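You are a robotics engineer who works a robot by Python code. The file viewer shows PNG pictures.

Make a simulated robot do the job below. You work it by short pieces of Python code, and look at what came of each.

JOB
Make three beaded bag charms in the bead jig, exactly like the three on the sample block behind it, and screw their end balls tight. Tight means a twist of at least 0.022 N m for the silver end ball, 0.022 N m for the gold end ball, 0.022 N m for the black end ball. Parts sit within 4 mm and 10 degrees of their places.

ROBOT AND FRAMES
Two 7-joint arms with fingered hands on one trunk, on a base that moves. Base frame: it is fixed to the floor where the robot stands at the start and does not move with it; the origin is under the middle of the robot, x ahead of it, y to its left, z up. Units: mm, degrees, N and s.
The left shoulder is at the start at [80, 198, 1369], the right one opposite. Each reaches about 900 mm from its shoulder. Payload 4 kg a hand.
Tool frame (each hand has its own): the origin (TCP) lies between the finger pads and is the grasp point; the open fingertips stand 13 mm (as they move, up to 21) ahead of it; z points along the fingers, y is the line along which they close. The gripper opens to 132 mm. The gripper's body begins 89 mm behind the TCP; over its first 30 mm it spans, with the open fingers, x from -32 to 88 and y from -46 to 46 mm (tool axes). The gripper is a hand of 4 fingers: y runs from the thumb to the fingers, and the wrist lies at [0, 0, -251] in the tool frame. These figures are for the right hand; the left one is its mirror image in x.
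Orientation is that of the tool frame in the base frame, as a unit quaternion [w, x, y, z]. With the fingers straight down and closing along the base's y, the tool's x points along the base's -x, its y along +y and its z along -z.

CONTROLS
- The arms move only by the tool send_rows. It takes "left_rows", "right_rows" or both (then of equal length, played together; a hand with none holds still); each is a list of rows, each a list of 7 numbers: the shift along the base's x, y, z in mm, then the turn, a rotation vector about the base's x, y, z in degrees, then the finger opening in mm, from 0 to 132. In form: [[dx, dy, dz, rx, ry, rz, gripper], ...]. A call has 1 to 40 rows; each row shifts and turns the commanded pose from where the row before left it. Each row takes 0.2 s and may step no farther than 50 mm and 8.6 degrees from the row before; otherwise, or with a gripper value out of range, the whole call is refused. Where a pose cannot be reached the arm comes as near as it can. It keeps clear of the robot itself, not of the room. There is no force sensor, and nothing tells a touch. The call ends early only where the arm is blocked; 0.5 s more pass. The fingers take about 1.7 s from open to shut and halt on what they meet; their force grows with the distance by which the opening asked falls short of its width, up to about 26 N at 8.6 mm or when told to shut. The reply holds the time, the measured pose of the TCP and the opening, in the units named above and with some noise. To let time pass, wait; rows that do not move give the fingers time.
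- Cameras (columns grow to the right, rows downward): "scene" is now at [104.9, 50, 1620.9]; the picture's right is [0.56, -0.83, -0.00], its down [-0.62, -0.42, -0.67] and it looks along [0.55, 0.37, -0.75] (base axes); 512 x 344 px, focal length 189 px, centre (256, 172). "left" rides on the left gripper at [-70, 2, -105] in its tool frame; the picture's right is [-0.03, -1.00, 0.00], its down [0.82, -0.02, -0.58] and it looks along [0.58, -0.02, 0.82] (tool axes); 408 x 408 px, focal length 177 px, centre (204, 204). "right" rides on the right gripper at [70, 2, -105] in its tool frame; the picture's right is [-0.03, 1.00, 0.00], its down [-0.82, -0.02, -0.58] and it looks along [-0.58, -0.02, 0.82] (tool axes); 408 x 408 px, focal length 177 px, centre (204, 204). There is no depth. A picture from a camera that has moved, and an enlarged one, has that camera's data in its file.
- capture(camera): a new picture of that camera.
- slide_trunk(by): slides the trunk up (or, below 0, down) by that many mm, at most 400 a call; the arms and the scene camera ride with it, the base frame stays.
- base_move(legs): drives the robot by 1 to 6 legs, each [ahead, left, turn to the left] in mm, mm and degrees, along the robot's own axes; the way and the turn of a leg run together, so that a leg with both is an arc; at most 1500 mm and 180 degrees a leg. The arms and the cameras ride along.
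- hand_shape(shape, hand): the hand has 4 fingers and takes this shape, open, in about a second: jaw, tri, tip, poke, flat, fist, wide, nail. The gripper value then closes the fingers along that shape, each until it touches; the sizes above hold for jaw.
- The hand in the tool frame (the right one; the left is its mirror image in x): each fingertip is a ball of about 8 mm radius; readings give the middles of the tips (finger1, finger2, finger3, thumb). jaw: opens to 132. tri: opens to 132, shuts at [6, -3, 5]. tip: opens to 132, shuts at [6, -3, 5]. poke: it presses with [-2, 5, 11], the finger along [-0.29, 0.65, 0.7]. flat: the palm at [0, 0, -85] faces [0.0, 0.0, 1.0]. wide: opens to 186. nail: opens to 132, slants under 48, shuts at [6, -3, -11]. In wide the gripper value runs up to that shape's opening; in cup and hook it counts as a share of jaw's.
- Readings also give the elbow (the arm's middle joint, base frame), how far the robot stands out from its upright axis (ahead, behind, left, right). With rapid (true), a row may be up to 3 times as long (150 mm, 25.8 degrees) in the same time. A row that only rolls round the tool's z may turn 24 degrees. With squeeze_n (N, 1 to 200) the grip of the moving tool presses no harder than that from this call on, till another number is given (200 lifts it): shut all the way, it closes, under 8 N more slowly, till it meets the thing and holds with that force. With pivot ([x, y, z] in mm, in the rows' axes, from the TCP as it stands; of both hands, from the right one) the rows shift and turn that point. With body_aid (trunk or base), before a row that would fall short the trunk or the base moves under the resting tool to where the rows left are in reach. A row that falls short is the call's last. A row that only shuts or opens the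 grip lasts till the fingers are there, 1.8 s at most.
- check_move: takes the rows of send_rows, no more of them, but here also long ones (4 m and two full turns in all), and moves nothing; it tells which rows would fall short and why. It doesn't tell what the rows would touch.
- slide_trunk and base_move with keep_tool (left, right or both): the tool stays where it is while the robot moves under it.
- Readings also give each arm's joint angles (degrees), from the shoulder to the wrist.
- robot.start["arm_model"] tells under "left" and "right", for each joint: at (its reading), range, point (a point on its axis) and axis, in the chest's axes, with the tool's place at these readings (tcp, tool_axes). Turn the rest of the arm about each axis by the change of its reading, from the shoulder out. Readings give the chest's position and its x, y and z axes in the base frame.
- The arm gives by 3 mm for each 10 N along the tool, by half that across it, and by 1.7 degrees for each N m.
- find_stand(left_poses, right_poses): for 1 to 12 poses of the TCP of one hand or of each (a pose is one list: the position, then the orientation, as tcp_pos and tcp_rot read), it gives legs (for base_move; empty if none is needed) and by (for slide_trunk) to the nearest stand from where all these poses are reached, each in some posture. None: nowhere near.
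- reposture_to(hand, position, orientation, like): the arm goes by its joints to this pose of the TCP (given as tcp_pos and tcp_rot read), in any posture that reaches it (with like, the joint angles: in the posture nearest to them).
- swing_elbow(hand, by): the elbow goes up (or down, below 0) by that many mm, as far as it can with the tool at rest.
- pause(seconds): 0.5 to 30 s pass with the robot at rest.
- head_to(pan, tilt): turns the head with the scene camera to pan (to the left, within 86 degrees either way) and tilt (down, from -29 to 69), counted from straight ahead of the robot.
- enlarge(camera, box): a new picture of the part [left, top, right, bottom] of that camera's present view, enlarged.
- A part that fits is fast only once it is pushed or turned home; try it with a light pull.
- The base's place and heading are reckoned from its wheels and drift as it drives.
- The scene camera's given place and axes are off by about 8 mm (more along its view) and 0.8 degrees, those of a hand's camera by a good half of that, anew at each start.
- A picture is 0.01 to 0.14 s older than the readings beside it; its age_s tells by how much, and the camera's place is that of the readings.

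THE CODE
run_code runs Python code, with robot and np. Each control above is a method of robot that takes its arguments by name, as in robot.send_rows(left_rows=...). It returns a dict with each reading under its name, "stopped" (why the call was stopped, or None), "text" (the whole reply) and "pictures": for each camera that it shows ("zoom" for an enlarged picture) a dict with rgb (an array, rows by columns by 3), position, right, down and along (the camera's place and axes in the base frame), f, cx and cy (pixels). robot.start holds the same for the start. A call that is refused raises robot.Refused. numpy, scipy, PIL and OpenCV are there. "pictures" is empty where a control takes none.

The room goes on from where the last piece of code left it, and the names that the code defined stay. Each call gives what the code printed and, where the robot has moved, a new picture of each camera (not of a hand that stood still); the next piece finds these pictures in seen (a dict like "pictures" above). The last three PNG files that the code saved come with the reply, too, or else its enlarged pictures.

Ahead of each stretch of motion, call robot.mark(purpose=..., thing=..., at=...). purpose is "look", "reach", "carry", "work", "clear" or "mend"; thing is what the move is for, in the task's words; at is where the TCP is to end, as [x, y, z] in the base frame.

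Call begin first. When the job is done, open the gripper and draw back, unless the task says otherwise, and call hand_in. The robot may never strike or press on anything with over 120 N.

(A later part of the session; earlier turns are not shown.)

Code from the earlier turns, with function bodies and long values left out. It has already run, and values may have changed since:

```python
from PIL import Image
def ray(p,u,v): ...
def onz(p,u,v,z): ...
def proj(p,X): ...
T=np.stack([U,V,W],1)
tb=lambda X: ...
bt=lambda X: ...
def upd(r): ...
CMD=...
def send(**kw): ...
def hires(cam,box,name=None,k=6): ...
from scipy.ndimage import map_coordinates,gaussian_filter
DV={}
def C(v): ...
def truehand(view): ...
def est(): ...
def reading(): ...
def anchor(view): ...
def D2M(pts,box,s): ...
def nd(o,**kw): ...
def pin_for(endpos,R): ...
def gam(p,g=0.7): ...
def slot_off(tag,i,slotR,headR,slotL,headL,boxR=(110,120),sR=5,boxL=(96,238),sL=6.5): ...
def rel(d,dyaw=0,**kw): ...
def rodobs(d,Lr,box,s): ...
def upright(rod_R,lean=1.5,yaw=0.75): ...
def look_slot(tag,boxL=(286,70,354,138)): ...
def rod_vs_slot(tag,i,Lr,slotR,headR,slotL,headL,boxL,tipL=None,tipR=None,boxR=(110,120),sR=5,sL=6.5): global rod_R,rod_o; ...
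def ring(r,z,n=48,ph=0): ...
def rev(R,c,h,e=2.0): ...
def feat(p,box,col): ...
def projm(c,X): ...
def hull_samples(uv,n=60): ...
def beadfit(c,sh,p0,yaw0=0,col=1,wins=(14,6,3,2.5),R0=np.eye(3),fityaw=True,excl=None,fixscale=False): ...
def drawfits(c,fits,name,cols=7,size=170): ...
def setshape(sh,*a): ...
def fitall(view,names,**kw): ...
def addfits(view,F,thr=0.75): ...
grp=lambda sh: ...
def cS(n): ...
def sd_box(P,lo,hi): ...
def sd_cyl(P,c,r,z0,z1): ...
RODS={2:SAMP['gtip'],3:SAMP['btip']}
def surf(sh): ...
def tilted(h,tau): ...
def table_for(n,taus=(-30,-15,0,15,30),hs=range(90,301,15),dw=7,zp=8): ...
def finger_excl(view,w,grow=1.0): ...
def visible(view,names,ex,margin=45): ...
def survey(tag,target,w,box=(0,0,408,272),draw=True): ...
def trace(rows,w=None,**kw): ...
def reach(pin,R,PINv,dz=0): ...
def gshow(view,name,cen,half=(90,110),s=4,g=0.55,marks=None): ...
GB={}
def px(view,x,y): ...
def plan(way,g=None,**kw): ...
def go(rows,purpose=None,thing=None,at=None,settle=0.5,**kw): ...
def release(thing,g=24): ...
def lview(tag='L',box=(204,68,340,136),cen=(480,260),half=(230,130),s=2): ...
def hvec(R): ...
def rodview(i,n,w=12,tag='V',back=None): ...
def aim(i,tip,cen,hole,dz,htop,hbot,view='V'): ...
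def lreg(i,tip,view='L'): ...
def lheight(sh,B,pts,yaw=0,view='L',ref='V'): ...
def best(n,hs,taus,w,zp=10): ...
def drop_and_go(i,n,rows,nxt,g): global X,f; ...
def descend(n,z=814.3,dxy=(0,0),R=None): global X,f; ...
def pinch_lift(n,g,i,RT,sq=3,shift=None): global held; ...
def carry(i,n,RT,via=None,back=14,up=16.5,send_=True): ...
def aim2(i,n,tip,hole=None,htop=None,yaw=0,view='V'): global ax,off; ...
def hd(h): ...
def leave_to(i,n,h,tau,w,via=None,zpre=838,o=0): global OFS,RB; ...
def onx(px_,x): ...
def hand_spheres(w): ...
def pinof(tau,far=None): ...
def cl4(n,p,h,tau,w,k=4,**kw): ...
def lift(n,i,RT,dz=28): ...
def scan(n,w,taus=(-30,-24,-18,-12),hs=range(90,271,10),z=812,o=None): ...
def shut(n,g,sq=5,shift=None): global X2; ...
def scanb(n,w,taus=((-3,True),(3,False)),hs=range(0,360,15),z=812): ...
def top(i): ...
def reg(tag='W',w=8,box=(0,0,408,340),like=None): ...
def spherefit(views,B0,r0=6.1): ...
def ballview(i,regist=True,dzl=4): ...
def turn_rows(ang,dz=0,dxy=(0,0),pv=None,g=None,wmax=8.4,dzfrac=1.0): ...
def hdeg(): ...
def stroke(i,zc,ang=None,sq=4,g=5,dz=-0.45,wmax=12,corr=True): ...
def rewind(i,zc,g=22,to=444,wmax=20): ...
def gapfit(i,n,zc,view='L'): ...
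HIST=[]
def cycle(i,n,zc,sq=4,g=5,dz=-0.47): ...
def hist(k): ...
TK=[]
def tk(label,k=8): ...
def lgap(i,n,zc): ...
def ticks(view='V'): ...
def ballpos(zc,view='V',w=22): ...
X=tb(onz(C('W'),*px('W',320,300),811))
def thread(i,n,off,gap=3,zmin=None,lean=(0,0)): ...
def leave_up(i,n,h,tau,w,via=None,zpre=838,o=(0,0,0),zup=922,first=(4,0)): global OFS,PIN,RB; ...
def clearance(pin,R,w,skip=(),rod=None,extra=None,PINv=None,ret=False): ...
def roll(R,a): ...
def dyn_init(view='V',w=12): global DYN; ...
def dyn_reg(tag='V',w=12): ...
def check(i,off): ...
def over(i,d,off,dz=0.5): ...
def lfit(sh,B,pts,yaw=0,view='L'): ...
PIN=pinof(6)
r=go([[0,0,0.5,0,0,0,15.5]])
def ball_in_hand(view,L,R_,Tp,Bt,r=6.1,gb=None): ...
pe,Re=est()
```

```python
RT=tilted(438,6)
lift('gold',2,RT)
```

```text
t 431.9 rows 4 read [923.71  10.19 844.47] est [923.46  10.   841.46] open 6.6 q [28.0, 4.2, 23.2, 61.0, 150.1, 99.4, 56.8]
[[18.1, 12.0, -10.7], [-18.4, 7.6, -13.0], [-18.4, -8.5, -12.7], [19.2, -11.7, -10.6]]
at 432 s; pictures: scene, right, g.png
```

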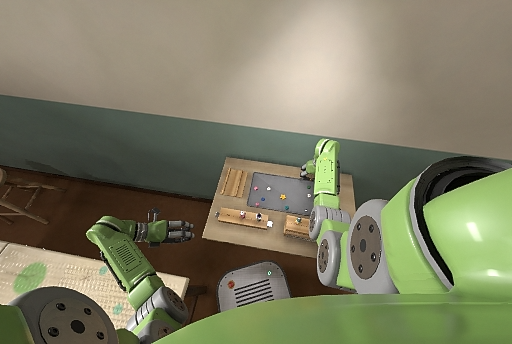

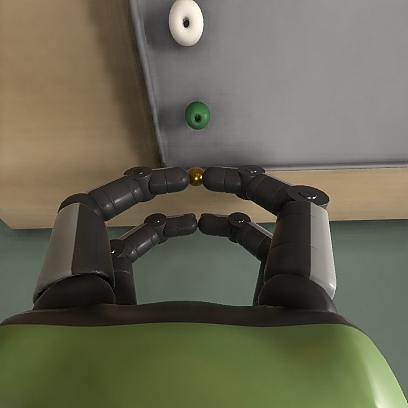

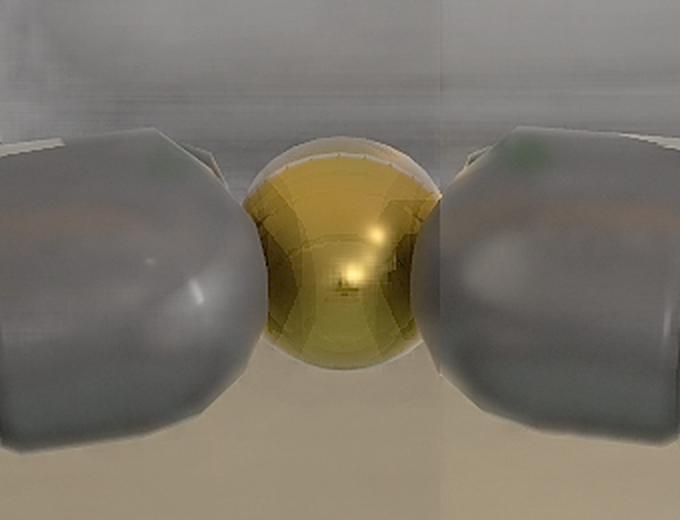

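```python
RODS[2]=np.array([680.0,297.6,902.1]);end=RODS[2]-8*hvec(RT)+[0,0,17]
rows=plan([((865,80,858),tilted(240,6)),((830,170,868),tilted(320,6)),((790,260,905),tilted(395,6)),((735,288,924),tilted(428,6)),(end,RT)],vmax=26,wmax=8.0);tr=trace(rows,rod=2);print(len(rows),min(tr))
assert min(tr)[0]>5
r=go(rows)
def ballview0(i):
    hires('right',[136,136,272,272],'V');DV['V']=np.zeros(6);reg('W',8,like='V');pe,Re=est()
    c=C('V');gshow('V','v',proj(c,bt(pe+[0,0,-12])),half=(110,120),s=4,marks={'tip':proj(c,bt(RODS[i]))},g=0.6)
    hires('left',[272,68,340,136] if i>1 else [272,0,340,136],'L');DV['L']=DV['LU'].copy();cl=C('L');gshow('L','l',proj(cl,bt(RODS[i]+[1,0,5])),half=(90,70),s=5)
ballview0(2)
```

```text
35 (11, 'rod3')
t 439.8 rows 35 read [679.46 292.37 920.03] est [678.34 289.77 919.1 ] open 6.0 q [-29.5, -34.2, 64.8, 65.4, 132.6, 127.0, -159.0]
pnp W [-0.35 -0.75  0.03 -0.    0.03 -0.02] rms 0.85 max 1.3
used ['white2', 'pinkH', 'blueD', 'pinkR'] pinch [678.18 291.65 920.83]
at 440 s; pictures: scene, right, v.png, l.png
```

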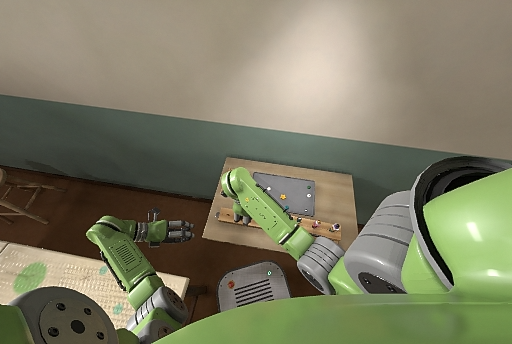

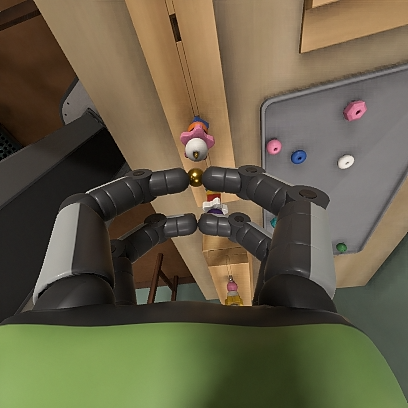

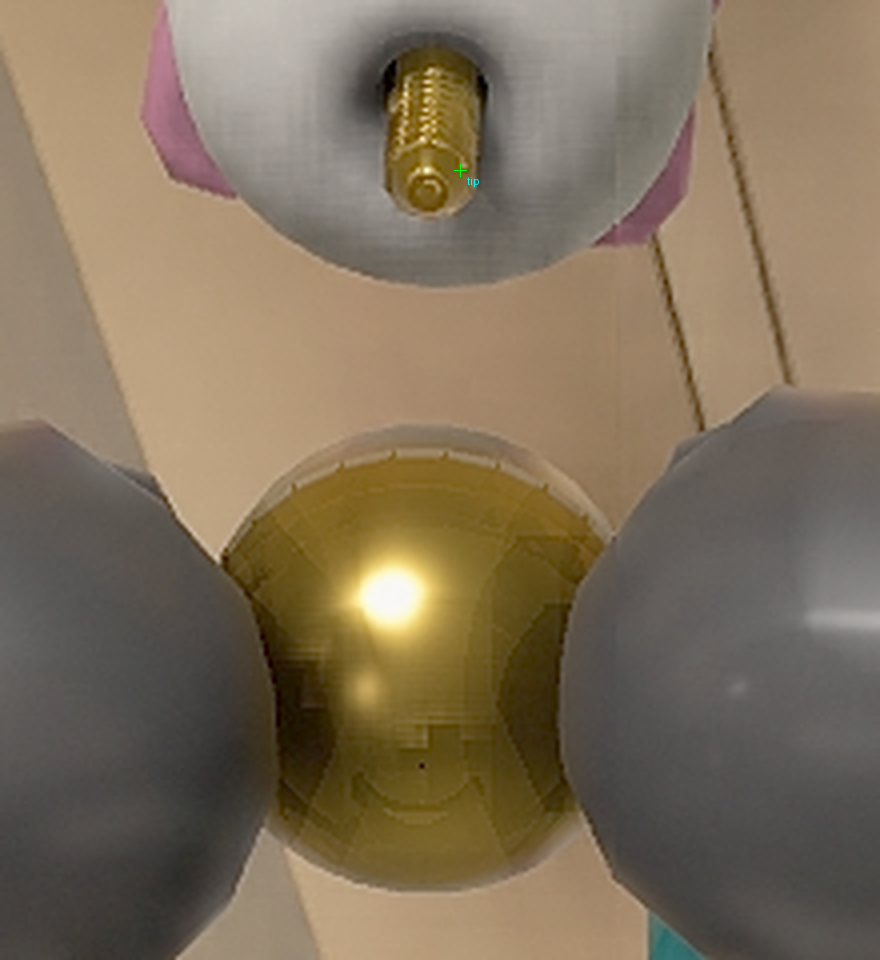

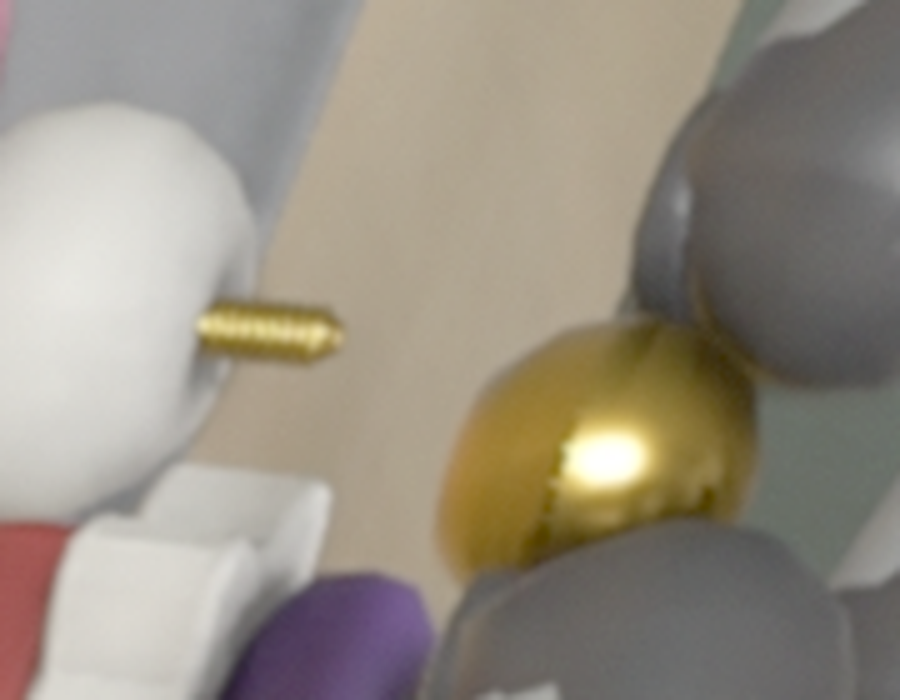

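```python
t_=tb(onz(C('V'),*px('V',427,188),902.1));print(t_-RODS[2]);RODS[2]=t_
lreg(2,(346,335))
B=spherefit([('V',[(425,423),(420,891),(222,558),(614,535),(266,822),(580,815),(310,458),(540,460)]),('L',[(437,520),(449,460),(490,385),(560,333),(620,315),(755,400),(753,460),(735,515),(460,578)])],est()[0]-[0,0,5],r0=6.2)
off=B-est()[0];print('ball - pinch',off,'ball - tip',B-RODS[2])
```

```text
[-1.06 -0.31  0.  ]
left shift [-0.49  1.51  1.14 -0.06 -0.03  0.02]
sphere [676.99 288.38 912.69   6.35] res [ 0.16  0.27 -0.04  0.03  0.14 -0.07  0.03  0.06  0.01 -0.15  0.    0.01  0.03 -0.03 -0.17 -0.1  -0.12  0.08]
ball - pinch [-1.19 -3.27 -8.13] ball - tip [-1.95 -8.91 10.59]
at 440 s; pictures: none, as the robot has not moved
```

```python
pe,Re=est();d=RODS[2]-B
r=go(plan([(pe+np.r_[d[:2],-0.5],Re)],n=3,blend=0))
ballview0(2);print(est()[0]+off-RODS[2])
```

```text
t 441.4 rows 3 read [681.12 301.31 917.63] est [680.13 300.56 920.33] open 6.0 q [-30.3, -33.4, 66.6, 61.8, 133.6, 125.6, -157.3]
pnp W [-1.26  0.78  0.4  -0.04 -0.01  0.02] rms 0.71 max 1.1
used ['white2', 'pinkH', 'blueD', 'pinkR'] pinch [678.98 300.11 919.42]
[-1.15 -0.45  9.19]
at 441 s; pictures: scene, right, v.png, l.png
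```

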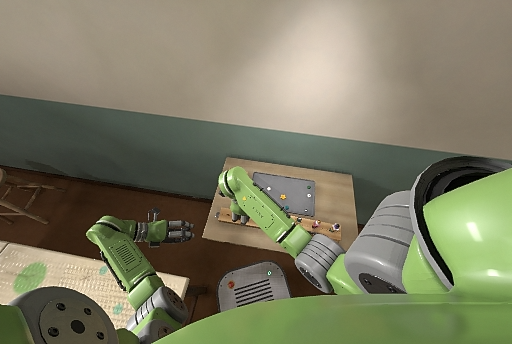

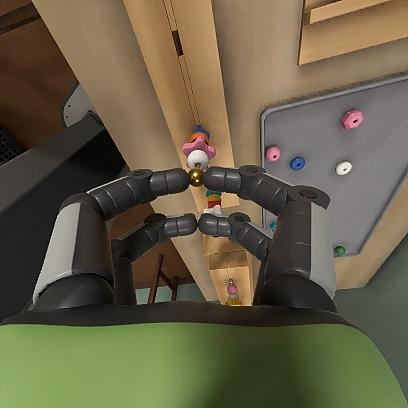

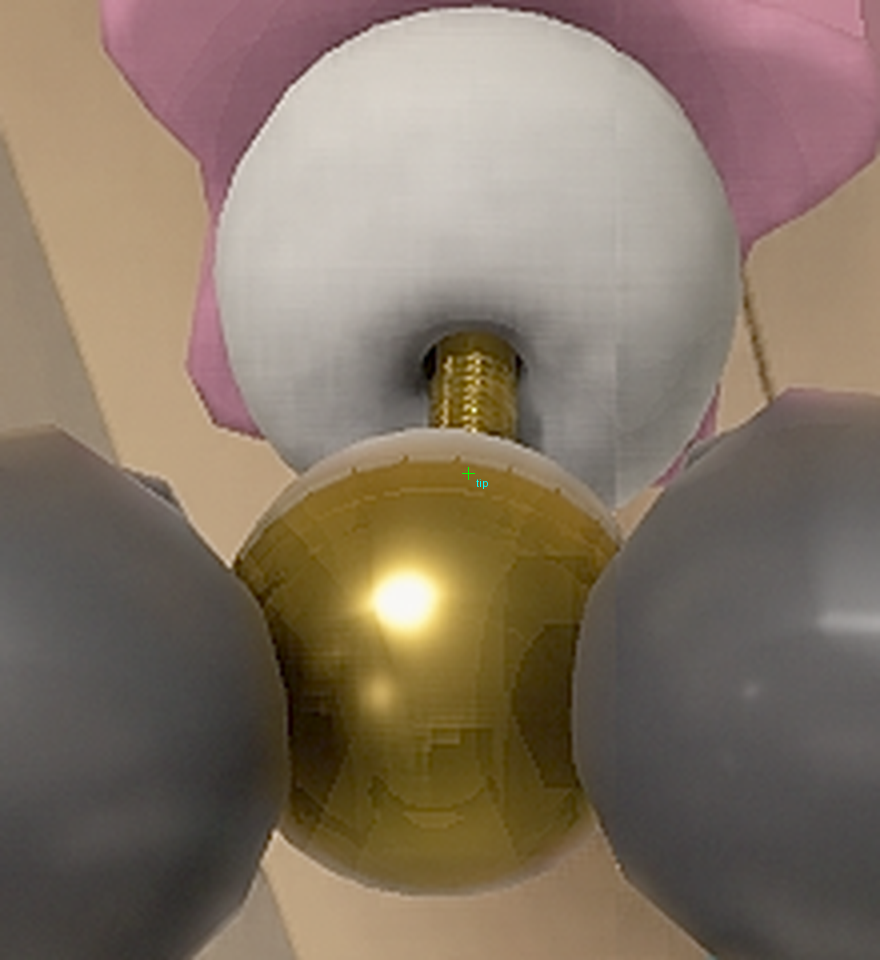

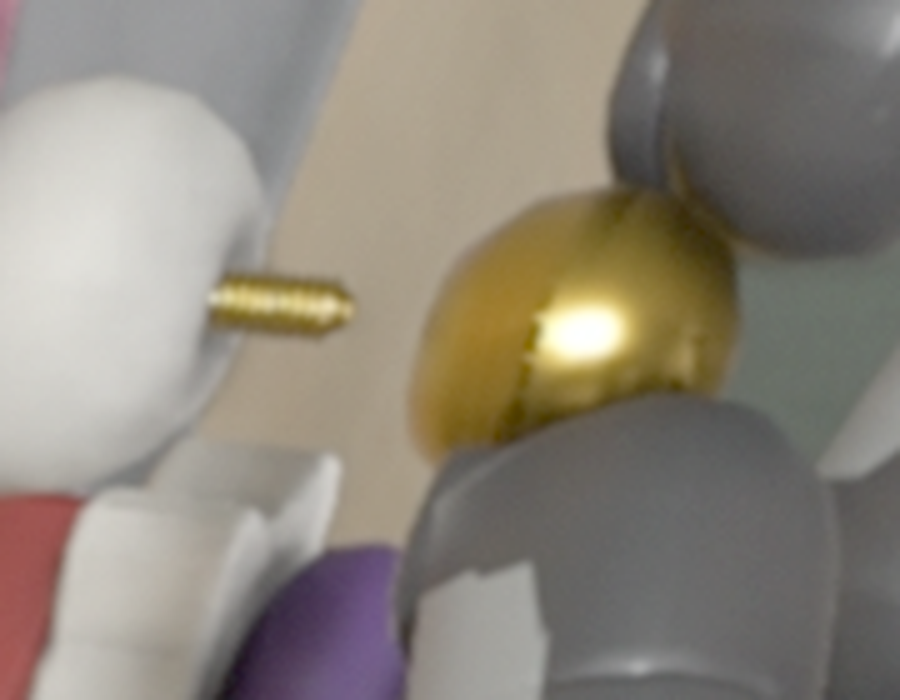

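```python
lreg(2,(356,307))
B=spherefit([('V',[(438,427),(440,896),(234,565),(622,540),(278,828),(595,815),(320,464),(550,463)]),('L',[(408,395),(420,335),(462,257),(535,203),(600,187),(737,270),(739,320),(720,390),(432,462)])],est()[0]+off,r0=6.3)
print('ball - pinch',B-est()[0],'ball - tip',B-RODS[2])
```

```text
left shift [-0.43  1.52  1.12 -0.06 -0.03  0.02]
sphere [678.15 296.9  911.61   6.39] res [ 0.15  0.2  -0.13 -0.09  0.08 -0.16 -0.02  0.05  0.02 -0.09  0.1   0.07 -0.04  0.03 -0.07 -0.   -0.07  0.04]
ball - pinch [-0.83 -3.21 -7.81] ball - tip [-0.79 -0.39  9.51]
at 441 s; pictures: none, as the robot has not moved
```

```python
off=B-est()[0];g=CMD['right'][2]
r=go([[*map(float,T@np.array([0.9,0.45,-1.2])),0,0,0,g],[0,0,-2.2,0,0,0,g],[0,0,-2.4,0,0,0,g]])
ballview0(2);print(est()[0]+off-RODS[2],r['right_fingertips'])
```

```text
t 443.0 rows 3 read [679.99 300.92 913.83] est [679.88 300.56 913.62] open 6.0 q [-30.3, -32.9, 65.7, 61.7, 134.2, 124.6, -156.7]
pnp W [-0.81 -0.2   0.08 -0.01  0.02 -0.02] rms 0.84 max 1.3
used ['white2', 'pinkH', 'blueD', 'pinkR'] pinch [679.45 300.82 915.03]
[-0.31  0.33  5.12] [[18.4, 11.4, -10.4], [-18.4, 7.6, -13.0], [-18.4, -8.5, -12.7], [18.5, -11.5, -11.1]]
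at 443 s; pictures: scene, right, v.png, l.png
```

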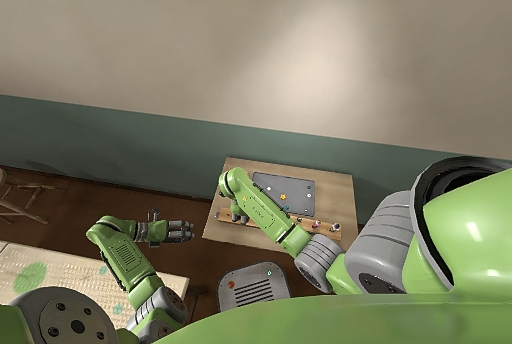

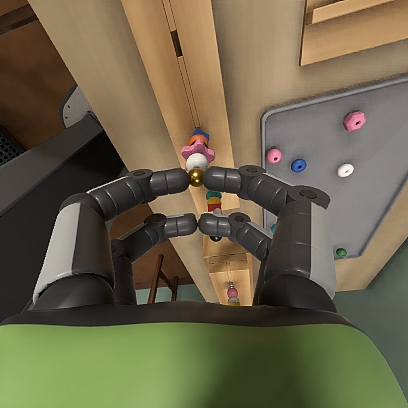

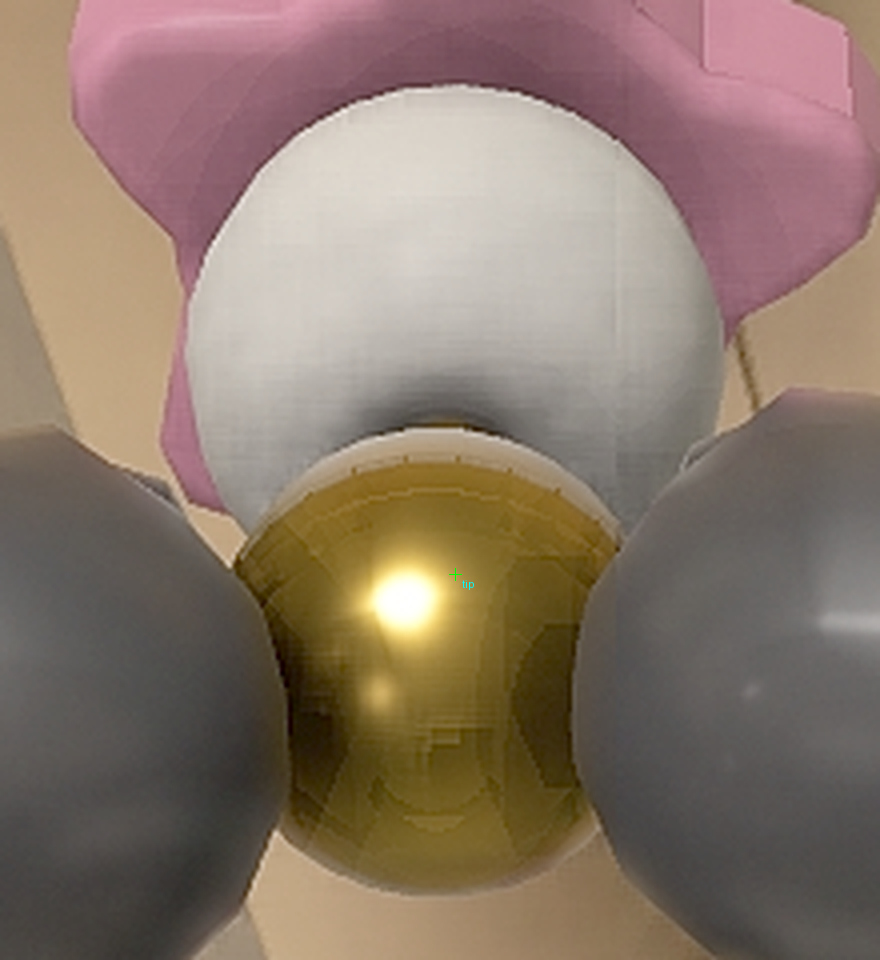

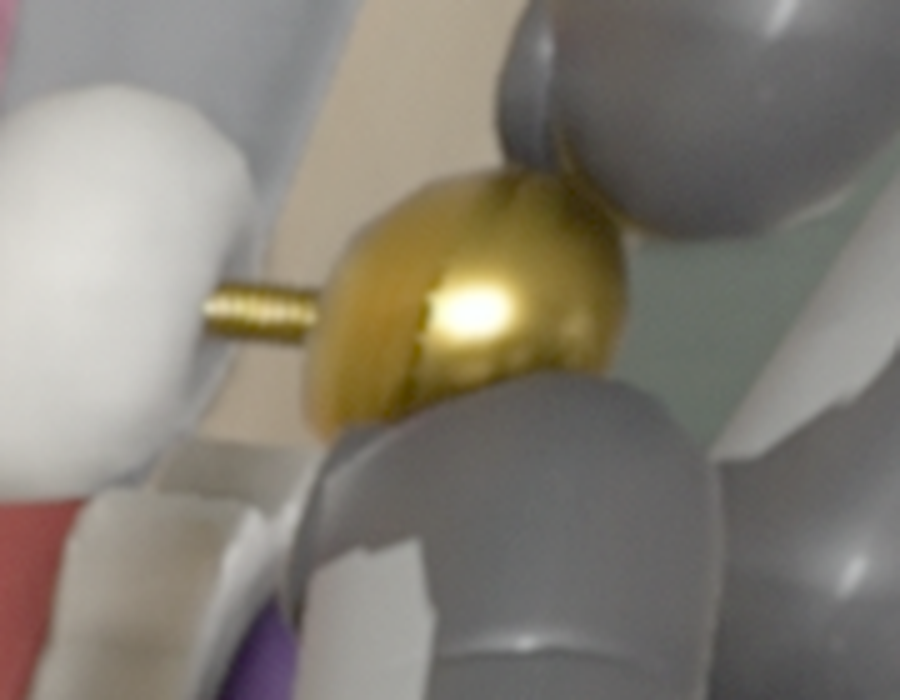

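```python
pe,Re=est();PV=PIN+Re.T@off;print(PV);g=CMD['right'][2]
rows=[[*map(float,T@np.array([0.25,-0.25,-1.6])),0,0,0,g]]
robot.mark(purpose='work',thing='gold end ball',at=[float(x) for x in CMD['right'][0]+[0,0,-3]])
r=send(right_rows=rows)
rows=turn_rows(-160,dz=-1.3,dzfrac=0.3);print(len(rows),min(trace(rows,rod=2)))
r=go(rows)
ballview(2);pe,Re=est();print(pe+Re@(PV-PIN)-RODS[2],r['right_fingertips'])
```

```text
[15.55 -0.12 -2.88]
21 (14, 'rod3')
t 448.7 rows 21 read [680.4  295.68 912.11] est [679.2  294.07 912.13] open 6.0 q [-28.2, -23.6, 39.6, 86.1, 143.0, 120.7, 4.6]
pnp W [ 2.07 -1.05 -1.48  0.04 -0.    0.02] rms 1.03 max 2.1
used ['pinkH', 'blueD', 'pinkR'] pinch [679.67 292.96 912.61]
[ 0.38 -1.04  2.69] [[18.4, 11.4, -10.4], [-18.1, 7.7, -12.5], [-18.2, -8.2, -11.7], [18.5, -11.5, -11.1]]
at 449 s; pictures: scene, right, v.png, l.png
```

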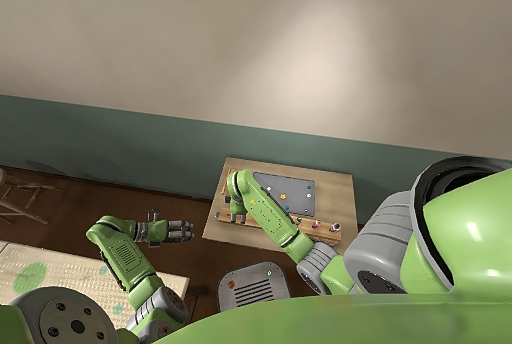

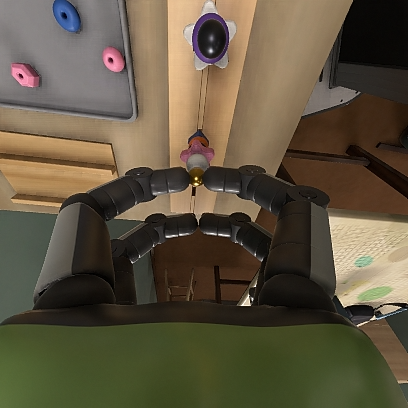

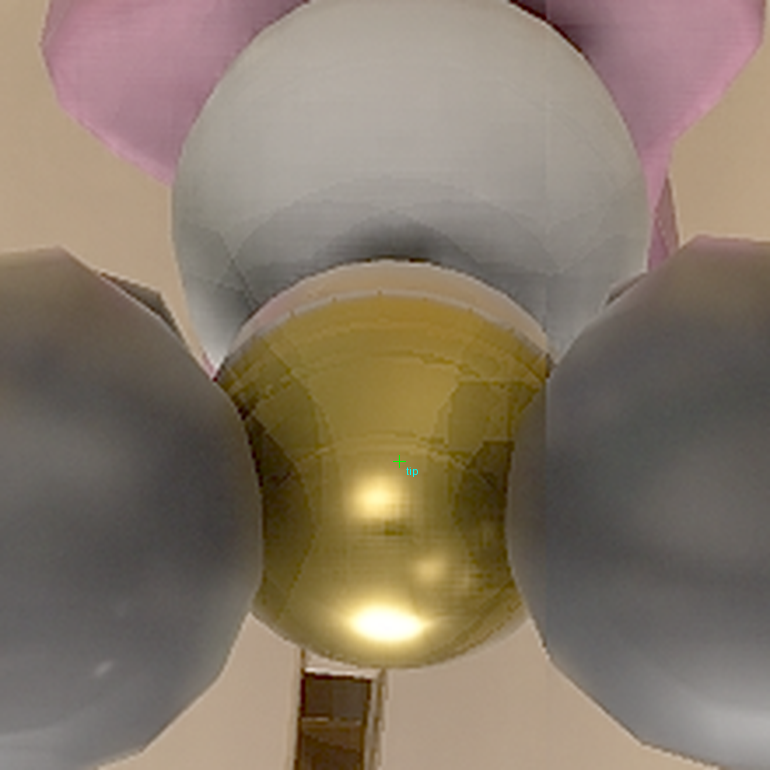

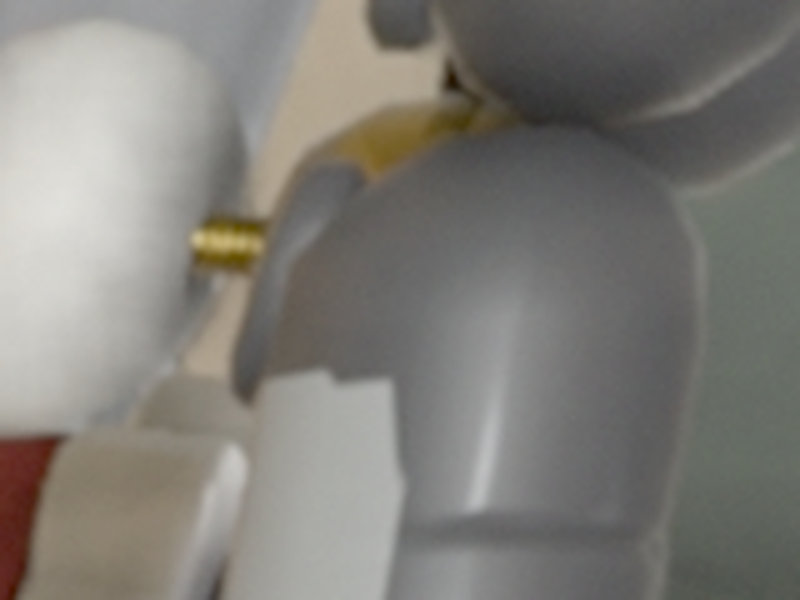

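```python
rows=turn_rows(-164,dz=-0.6,dxy=(-0.2,0.7),wmax=11);r=go(rows,rapid=True)
ballview(2);pe,Re=est();print(pe+Re@(PV-PIN)-RODS[2],r['right_fingertips'])
```

```text
t 453.1 rows 17 read [679.26 301.89 912.61] est [677.87 300.01 912.01] open 5.3 q [-31.2, -13.3, 25.1, 93.1, 121.6, 138.8, 157.3]
pnp W [-0.85  0.1  -0.02  0.01 -0.01 -0.04] rms 0.90 max 1.6
used ['teal2', 'white1', 'green'] pinch [678.51 301.33 912.43]
[0.78 0.96 2.52] [[18.4, 11.4, -10.4], [-17.7, 7.6, -12.3], [-18.2, -8.2, -11.7], [18.5, -11.5, -11.1]]
at 453 s; pictures: scene, right, v.png, l.png
```

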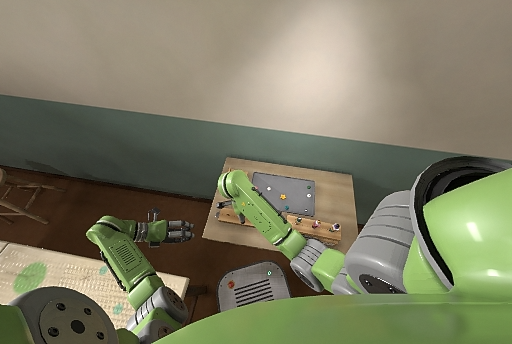

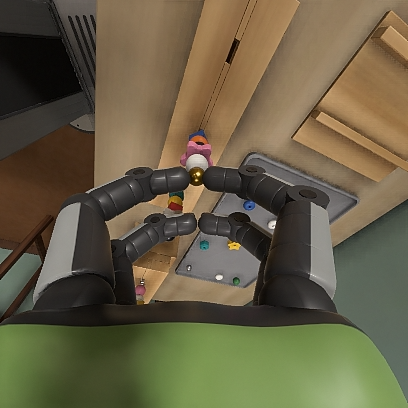

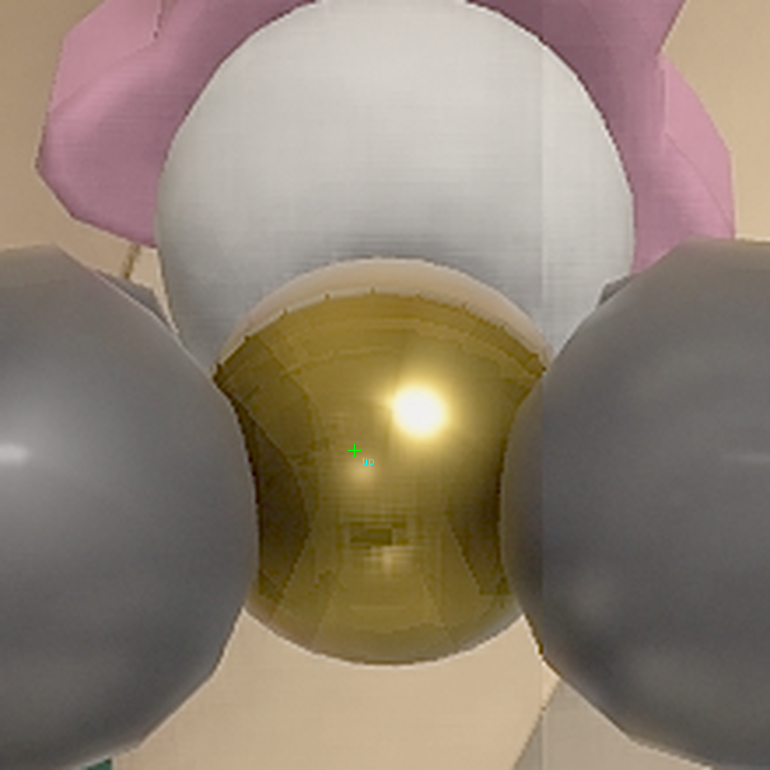

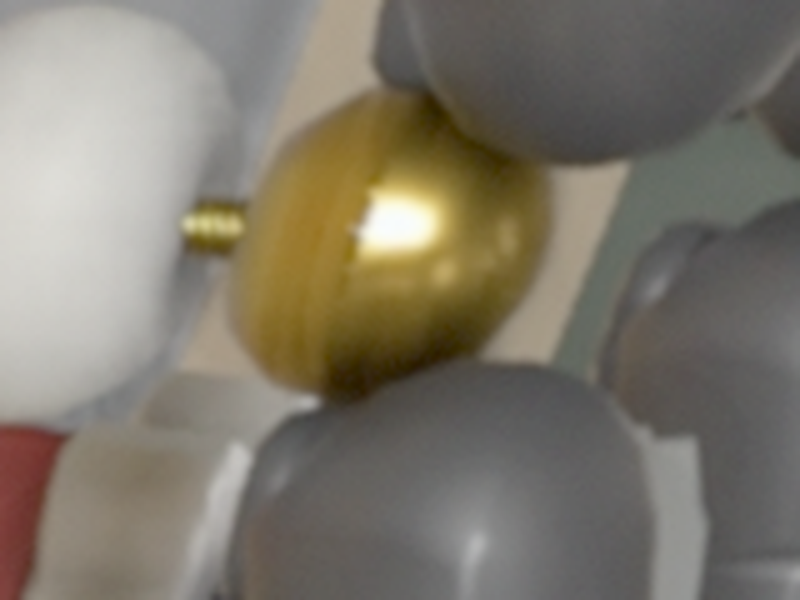

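```python
PV=np.array([18.3,-0.3,-8.0])
def cycle(i,n,zc,sq=4,g=5,dz=-0.47,ang=None):
    rewind(i,zc,to=444);ballview(i);a=Image.open('l.png').copy();a2=Image.open('v.png').copy()
    B=ballpos(zc);RODS[i][:2]=0.5*(RODS[i][:2]+B[:2]);z,f1,f2=gapfit(i,n,zc);print('>>> before: ball z %.2f inl %.2f %.2f'%(z,f1['inl'],f2['inl']))
    pe,Re=est();d=B-(pe+Re@(PV-PIN));rows=[[0,0,0,0,0,0,g]]
    if np.linalg.norm(d)>0.9: rows=[[*map(float,T@d),0,0,0,22]]+rows
    r=send(right_rows=rows,squeeze_n=sq);print('corr',d,'grip',r['right_opening'])
    pe,Re=est();dd=np.r_[RODS[i][:2],0]-(pe+Re@(PV-PIN))
    go(turn_rows(ang or -(hdeg()+(360 if hdeg()<109 else 0)-112),dz=dz,dxy=dd[:2],wmax=12,dzfrac=0.8),rapid=True)
    ballview(i);z2,f1,f2=gapfit(i,n,zc+dz);print('>>> after: ball z %.2f inl %.2f %.2f'%(z2,f1['inl'],f2['inl']))
    HIST.append((a,Image.open('l.png').copy(),a2,Image.open('v.png').copy()))
cycle(2,'whiteR',904.9);hist(1)
```

```text
t 459.1 rows 18 read [679.03 298.3  906.29] est [679.26 297.28 907.91] open 21.5 q [-30.4, -32.8, 65.0, 61.1, 134.5, 122.9, -161.4]
pnp W [-1.53 -0.54 -0.24 -0.01  0.01 -0.03] rms 0.72 max 1.2
used ['white2', 'pinkH', 'blueD', 'pinkR'] pinch [677.97 297.55 906.67]
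ball [678.82 297.26 904.9 ] in hand [0.01 0.88 1.78] inl 0.73 scale 1.005
>>> before: ball z 904.87 inl 0.70 0.93
corr [ 1.16 -0.27  1.24] grip 8.7
t 467.3 rows 29 read [679.98 298.26 908.53] est [679.15 297.43 907.44] open 6.4 q [-30.9, -13.5, 24.7, 93.1, 122.1, 137.8, 160.4]
pnp W [-0.89 -0.76  0.49  0.05 -0.03 -0.06] rms 1.91 max 4.7
used ['teal2', 'silver', 'white1', 'green'] pinch [679.72 297.92 908.53]
>>> after: ball z 904.44 inl 0.83 0.63
at 467 s; pictures: scene, right, v.png, l.png, h.png
```

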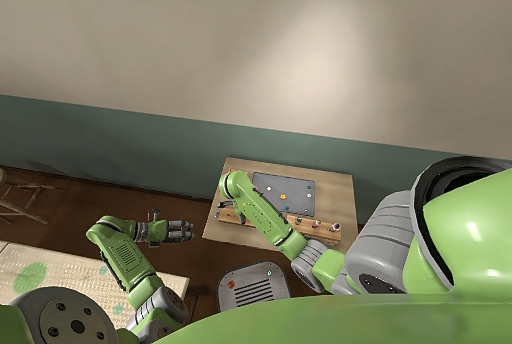

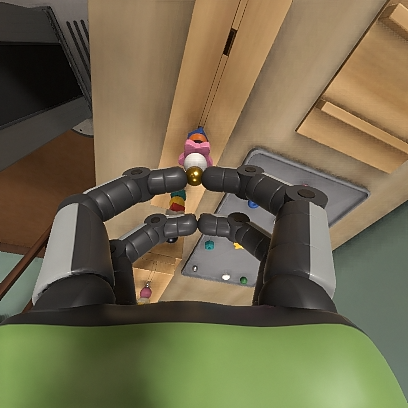

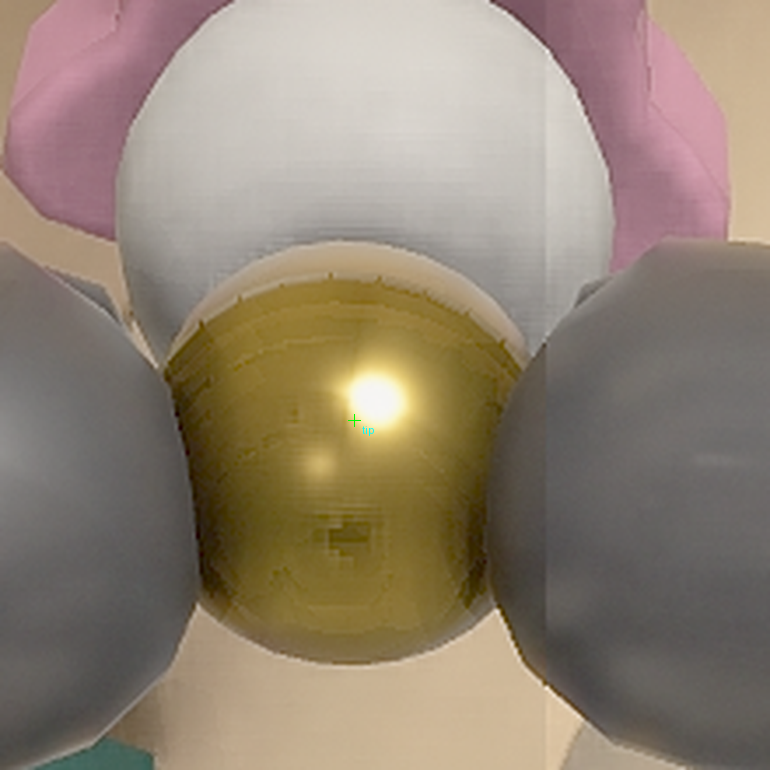

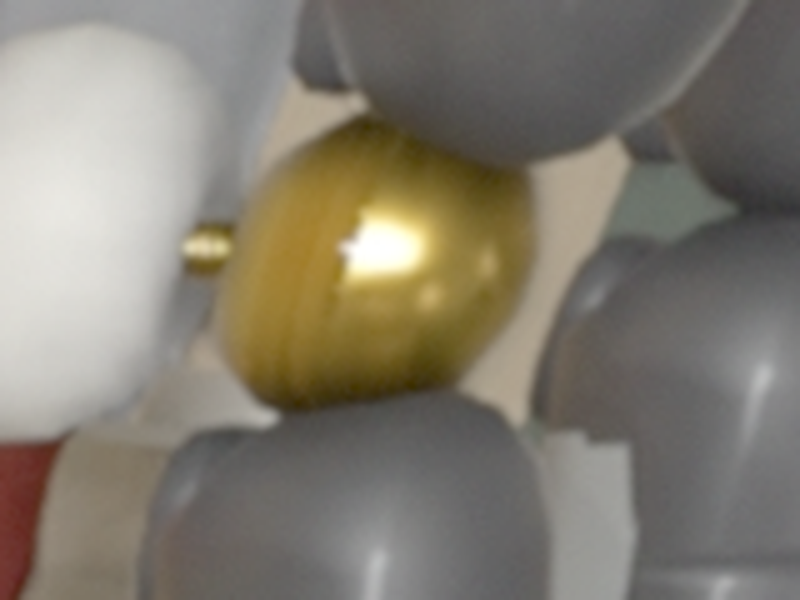

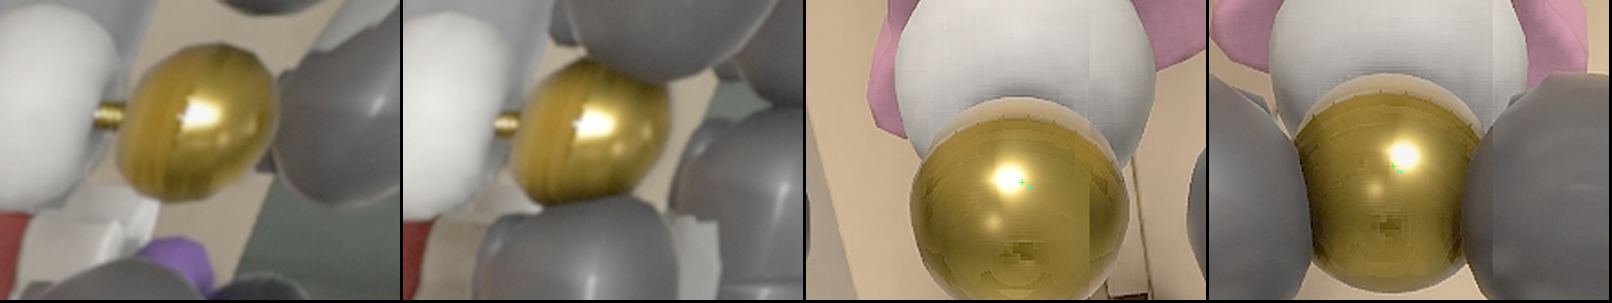

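```python
cycle(2,'whiteR',904.45);cycle(2,'whiteR',904.0);hist(2)
```

```text
t 473.3 rows 18 read [680.14 298.59 906.2 ] est [679.19 297.28 907.46] open 20.7 q [-30.2, -33.3, 65.8, 60.5, 134.8, 122.2, -161.1]
pnp W [-0.26  1.53 -0.18 -0.05  0.03  0.01] rms 0.70 max 1.0
used ['white2', 'pinkH', 'blueD', 'pinkR'] pinch [679.22 296.94 907.33]
ball [678.69 297.42 904.45] in hand [ 0.75 -0.58  2.82] inl 0.78 scale 1.007
>>> before: ball z 904.32 inl 0.73 0.93
corr [-0.23  0.49  0.13] grip 7.1
t 481.3 rows 29 read [680.63 298.2  907.67] est [679.05 297.5  906.86] open 6.3 q [-30.7, -14.1, 25.4, 92.5, 123.2, 136.7, 160.9]
pnp W [-0.49 -0.27 -0.16  0.02  0.01 -0.05] rms 0.98 max 1.5
used ['teal2', 'white1', 'green'] pinch [679.8  297.46 907.14]
>>> after: ball z 903.89 inl 0.92 0.72
t 487.6 rows 18 read [680.85 296.79 906.85] est [679.09 297.33 907.01] open 22.2 q [-30.4, -31.3, 61.4, 64.5, 133.3, 124.7, -162.5]
pnp W [-0.87 -0.11  0.6  -0.01  0.01 -0.03] rms 0.62 max 0.9
used ['white2', 'pinkH', 'blueD', 'pinkR'] pinch [678.1  297.48 908.08]
ball [678.63 297.28 904.  ] in hand [0.33 0.56 4.06] inl 0.82 scale 1.017
>>> before: ball z 903.84 inl 0.77 0.95
corr [ 0.84 -0.18 -1.06] grip 9.4
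t 495.5 rows 29 read [678.26 297.67 905.91] est [678.97 297.47 906.54] open 6.9 q [-30.9, -12.4, 22.0, 94.6, 122.4, 137.8, 160.1]
pnp W [-1.05 -0.32  0.32  0.05 -0.02 -0.04] rms 0.98 max 2.0
used ['teal2', 'white1', 'green'] pinch [678.58 297.97 906.4 ]
>>> after: ball z 903.37 inl 0.82 0.68
at 495 s; pictures: scene, v.png, l.png, h.png
```

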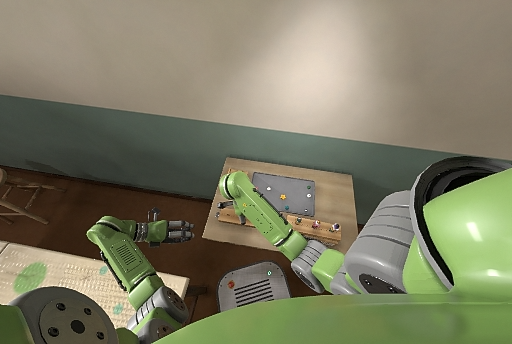

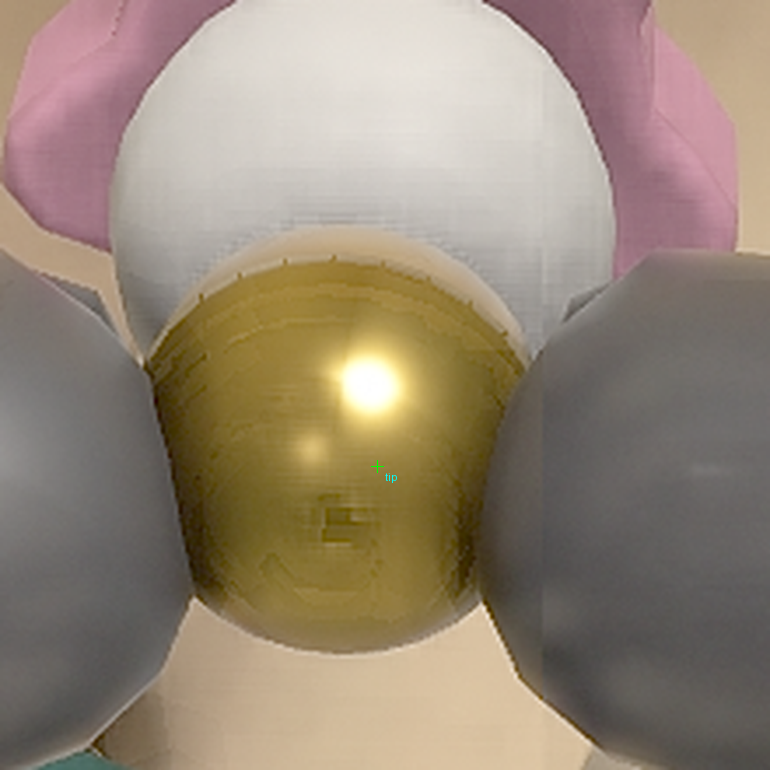

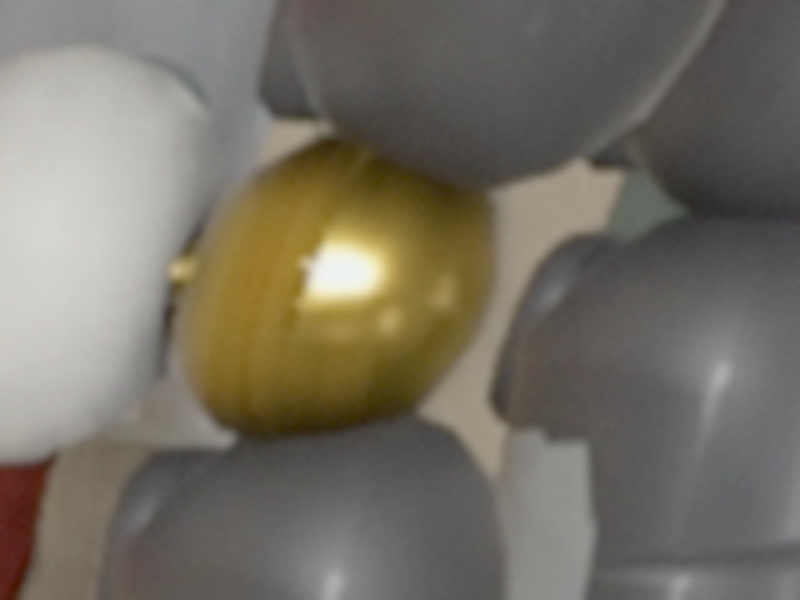

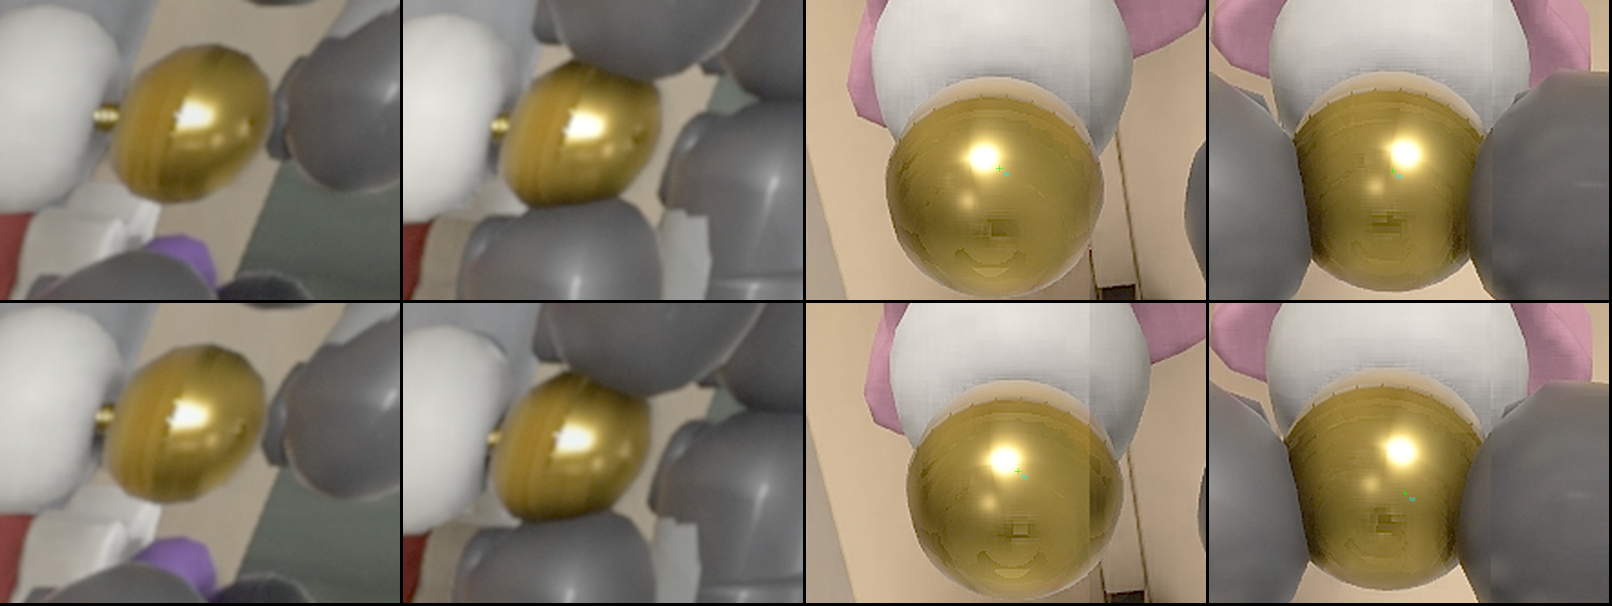

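```python
def ticks(view='V'):
    global BH
    c=C(view);pe,Re=est();best=None
    for dx in(0,1.5,-1.5):
        f=beadfit(c,'ball',pe+Re@(PV-PIN+[dx,0,0]),0,1,wins=(9,5,3,2),excl=finger_excl(view,9,1.02))
        if f and (best is None or f['inl']>best['inl']): best=f
    f=best;uv=f['uv'];m=(uv.max(0)+uv.min(0))/2;r_=(uv.max(0)-uv.min(0))/2;BH=(Re.T@(f['p']-pe),f['inl'],f['scale']);print('ball in hand',BH[0],'inl %.2f scale %.3f'%BH[1:])
    a=np.radians(np.linspace(-55,55,880));rr=np.linspace(1.08,0.7,90)
    xs=m[0]+r_[0]*rr[:,None]*np.sin(a);ys=m[1]-r_[1]*rr[:,None]*np.cos(a)
    im=np.stack([map_coordinates(c['rgb'][...,k].astype(float),[ys,xs],order=3) for k in range(3)],-1).clip(0,255)
    g_=im.mean(2);g_=g_/gaussian_filter(g_,(0,14));out=(128+ (g_-1)*700).clip(0,255)
    return Image.fromarray((0.5*255*(im/255)**0.6+0.5*out[...,None]).astype(np.uint8))
def regrip(i,zc,g,sq,dzp=0):
    B=ballpos(zc);pe,Re=est();d=B+[0,0,dzp]-(pe+Re@(PV-PIN));rows=[[0,0,0,0,0,0,g]];w=CMD['right'][2]
    if np.linalg.norm(d)>0.7: rows=[[*map(float,T@d),0,0,0,w],[0,0,0,0,0,0,w]]+rows
    r=send(right_rows=rows,squeeze_n=sq);r=upd(robot.pause(seconds=0.5));print('corr',d,'grip',r['right_opening'],r['right_fingertips'])
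rewind(2,903.4,to=444);ballview(2);print(gapfit(2,'whiteR',903.4)[0])
regrip(2,903.4,5,4);TK.clear();tk('grip %.0f'%hdeg())
r=go(turn_rows(-130,dz=-0.15,wmax=12),rapid=True);tk('%.0f'%hdeg())
gshow('V','v',proj(C('V'),bt(est()[0]+[0,0,-8])),half=(110,110),s=3.5,g=0.6)
```

```text
t 501.5 rows 18 read [680.09 298.33 906.31] est [679.02 297.31 906.41] open 21.9 q [-30.2, -29.7, 58.4, 66.8, 132.3, 126.4, -163.2]
pnp W [-0.19 -0.14  0.27 -0.01  0.01  0.01] rms 0.66 max 1.0
used ['white2', 'pinkH', 'blueD', 'pinkR'] pinch [678.8  297.42 907.73]
903.4080651240092
ball [676.48 297.16 903.4 ] in hand [-0.01 -2.27  4.37] inl 0.83 scale 1.014
corr [-2.01 -0.24 -1.32] grip 6.2 [[17.8, 12.3, -11.1], [-18.0, 7.1, -12.9], [-18.3, -7.6, -13.1], [18.9, -12.3, -11.0]]
ball in hand [ 0.49 -0.73  2.34] inl 0.47 scale 1.023
t 507.9 rows 13 read [678.76 296.23 905.84] est [676.29 296.91 906.26] open 6.4 q [-28.4, -21.6, 37.1, 85.6, 142.5, 124.6, -32.8]
ball in hand [ 0.71 -0.95  2.43] inl 0.52 scale 0.958
at 508 s; pictures: scene, right, l.png, tk.png, v.png
```

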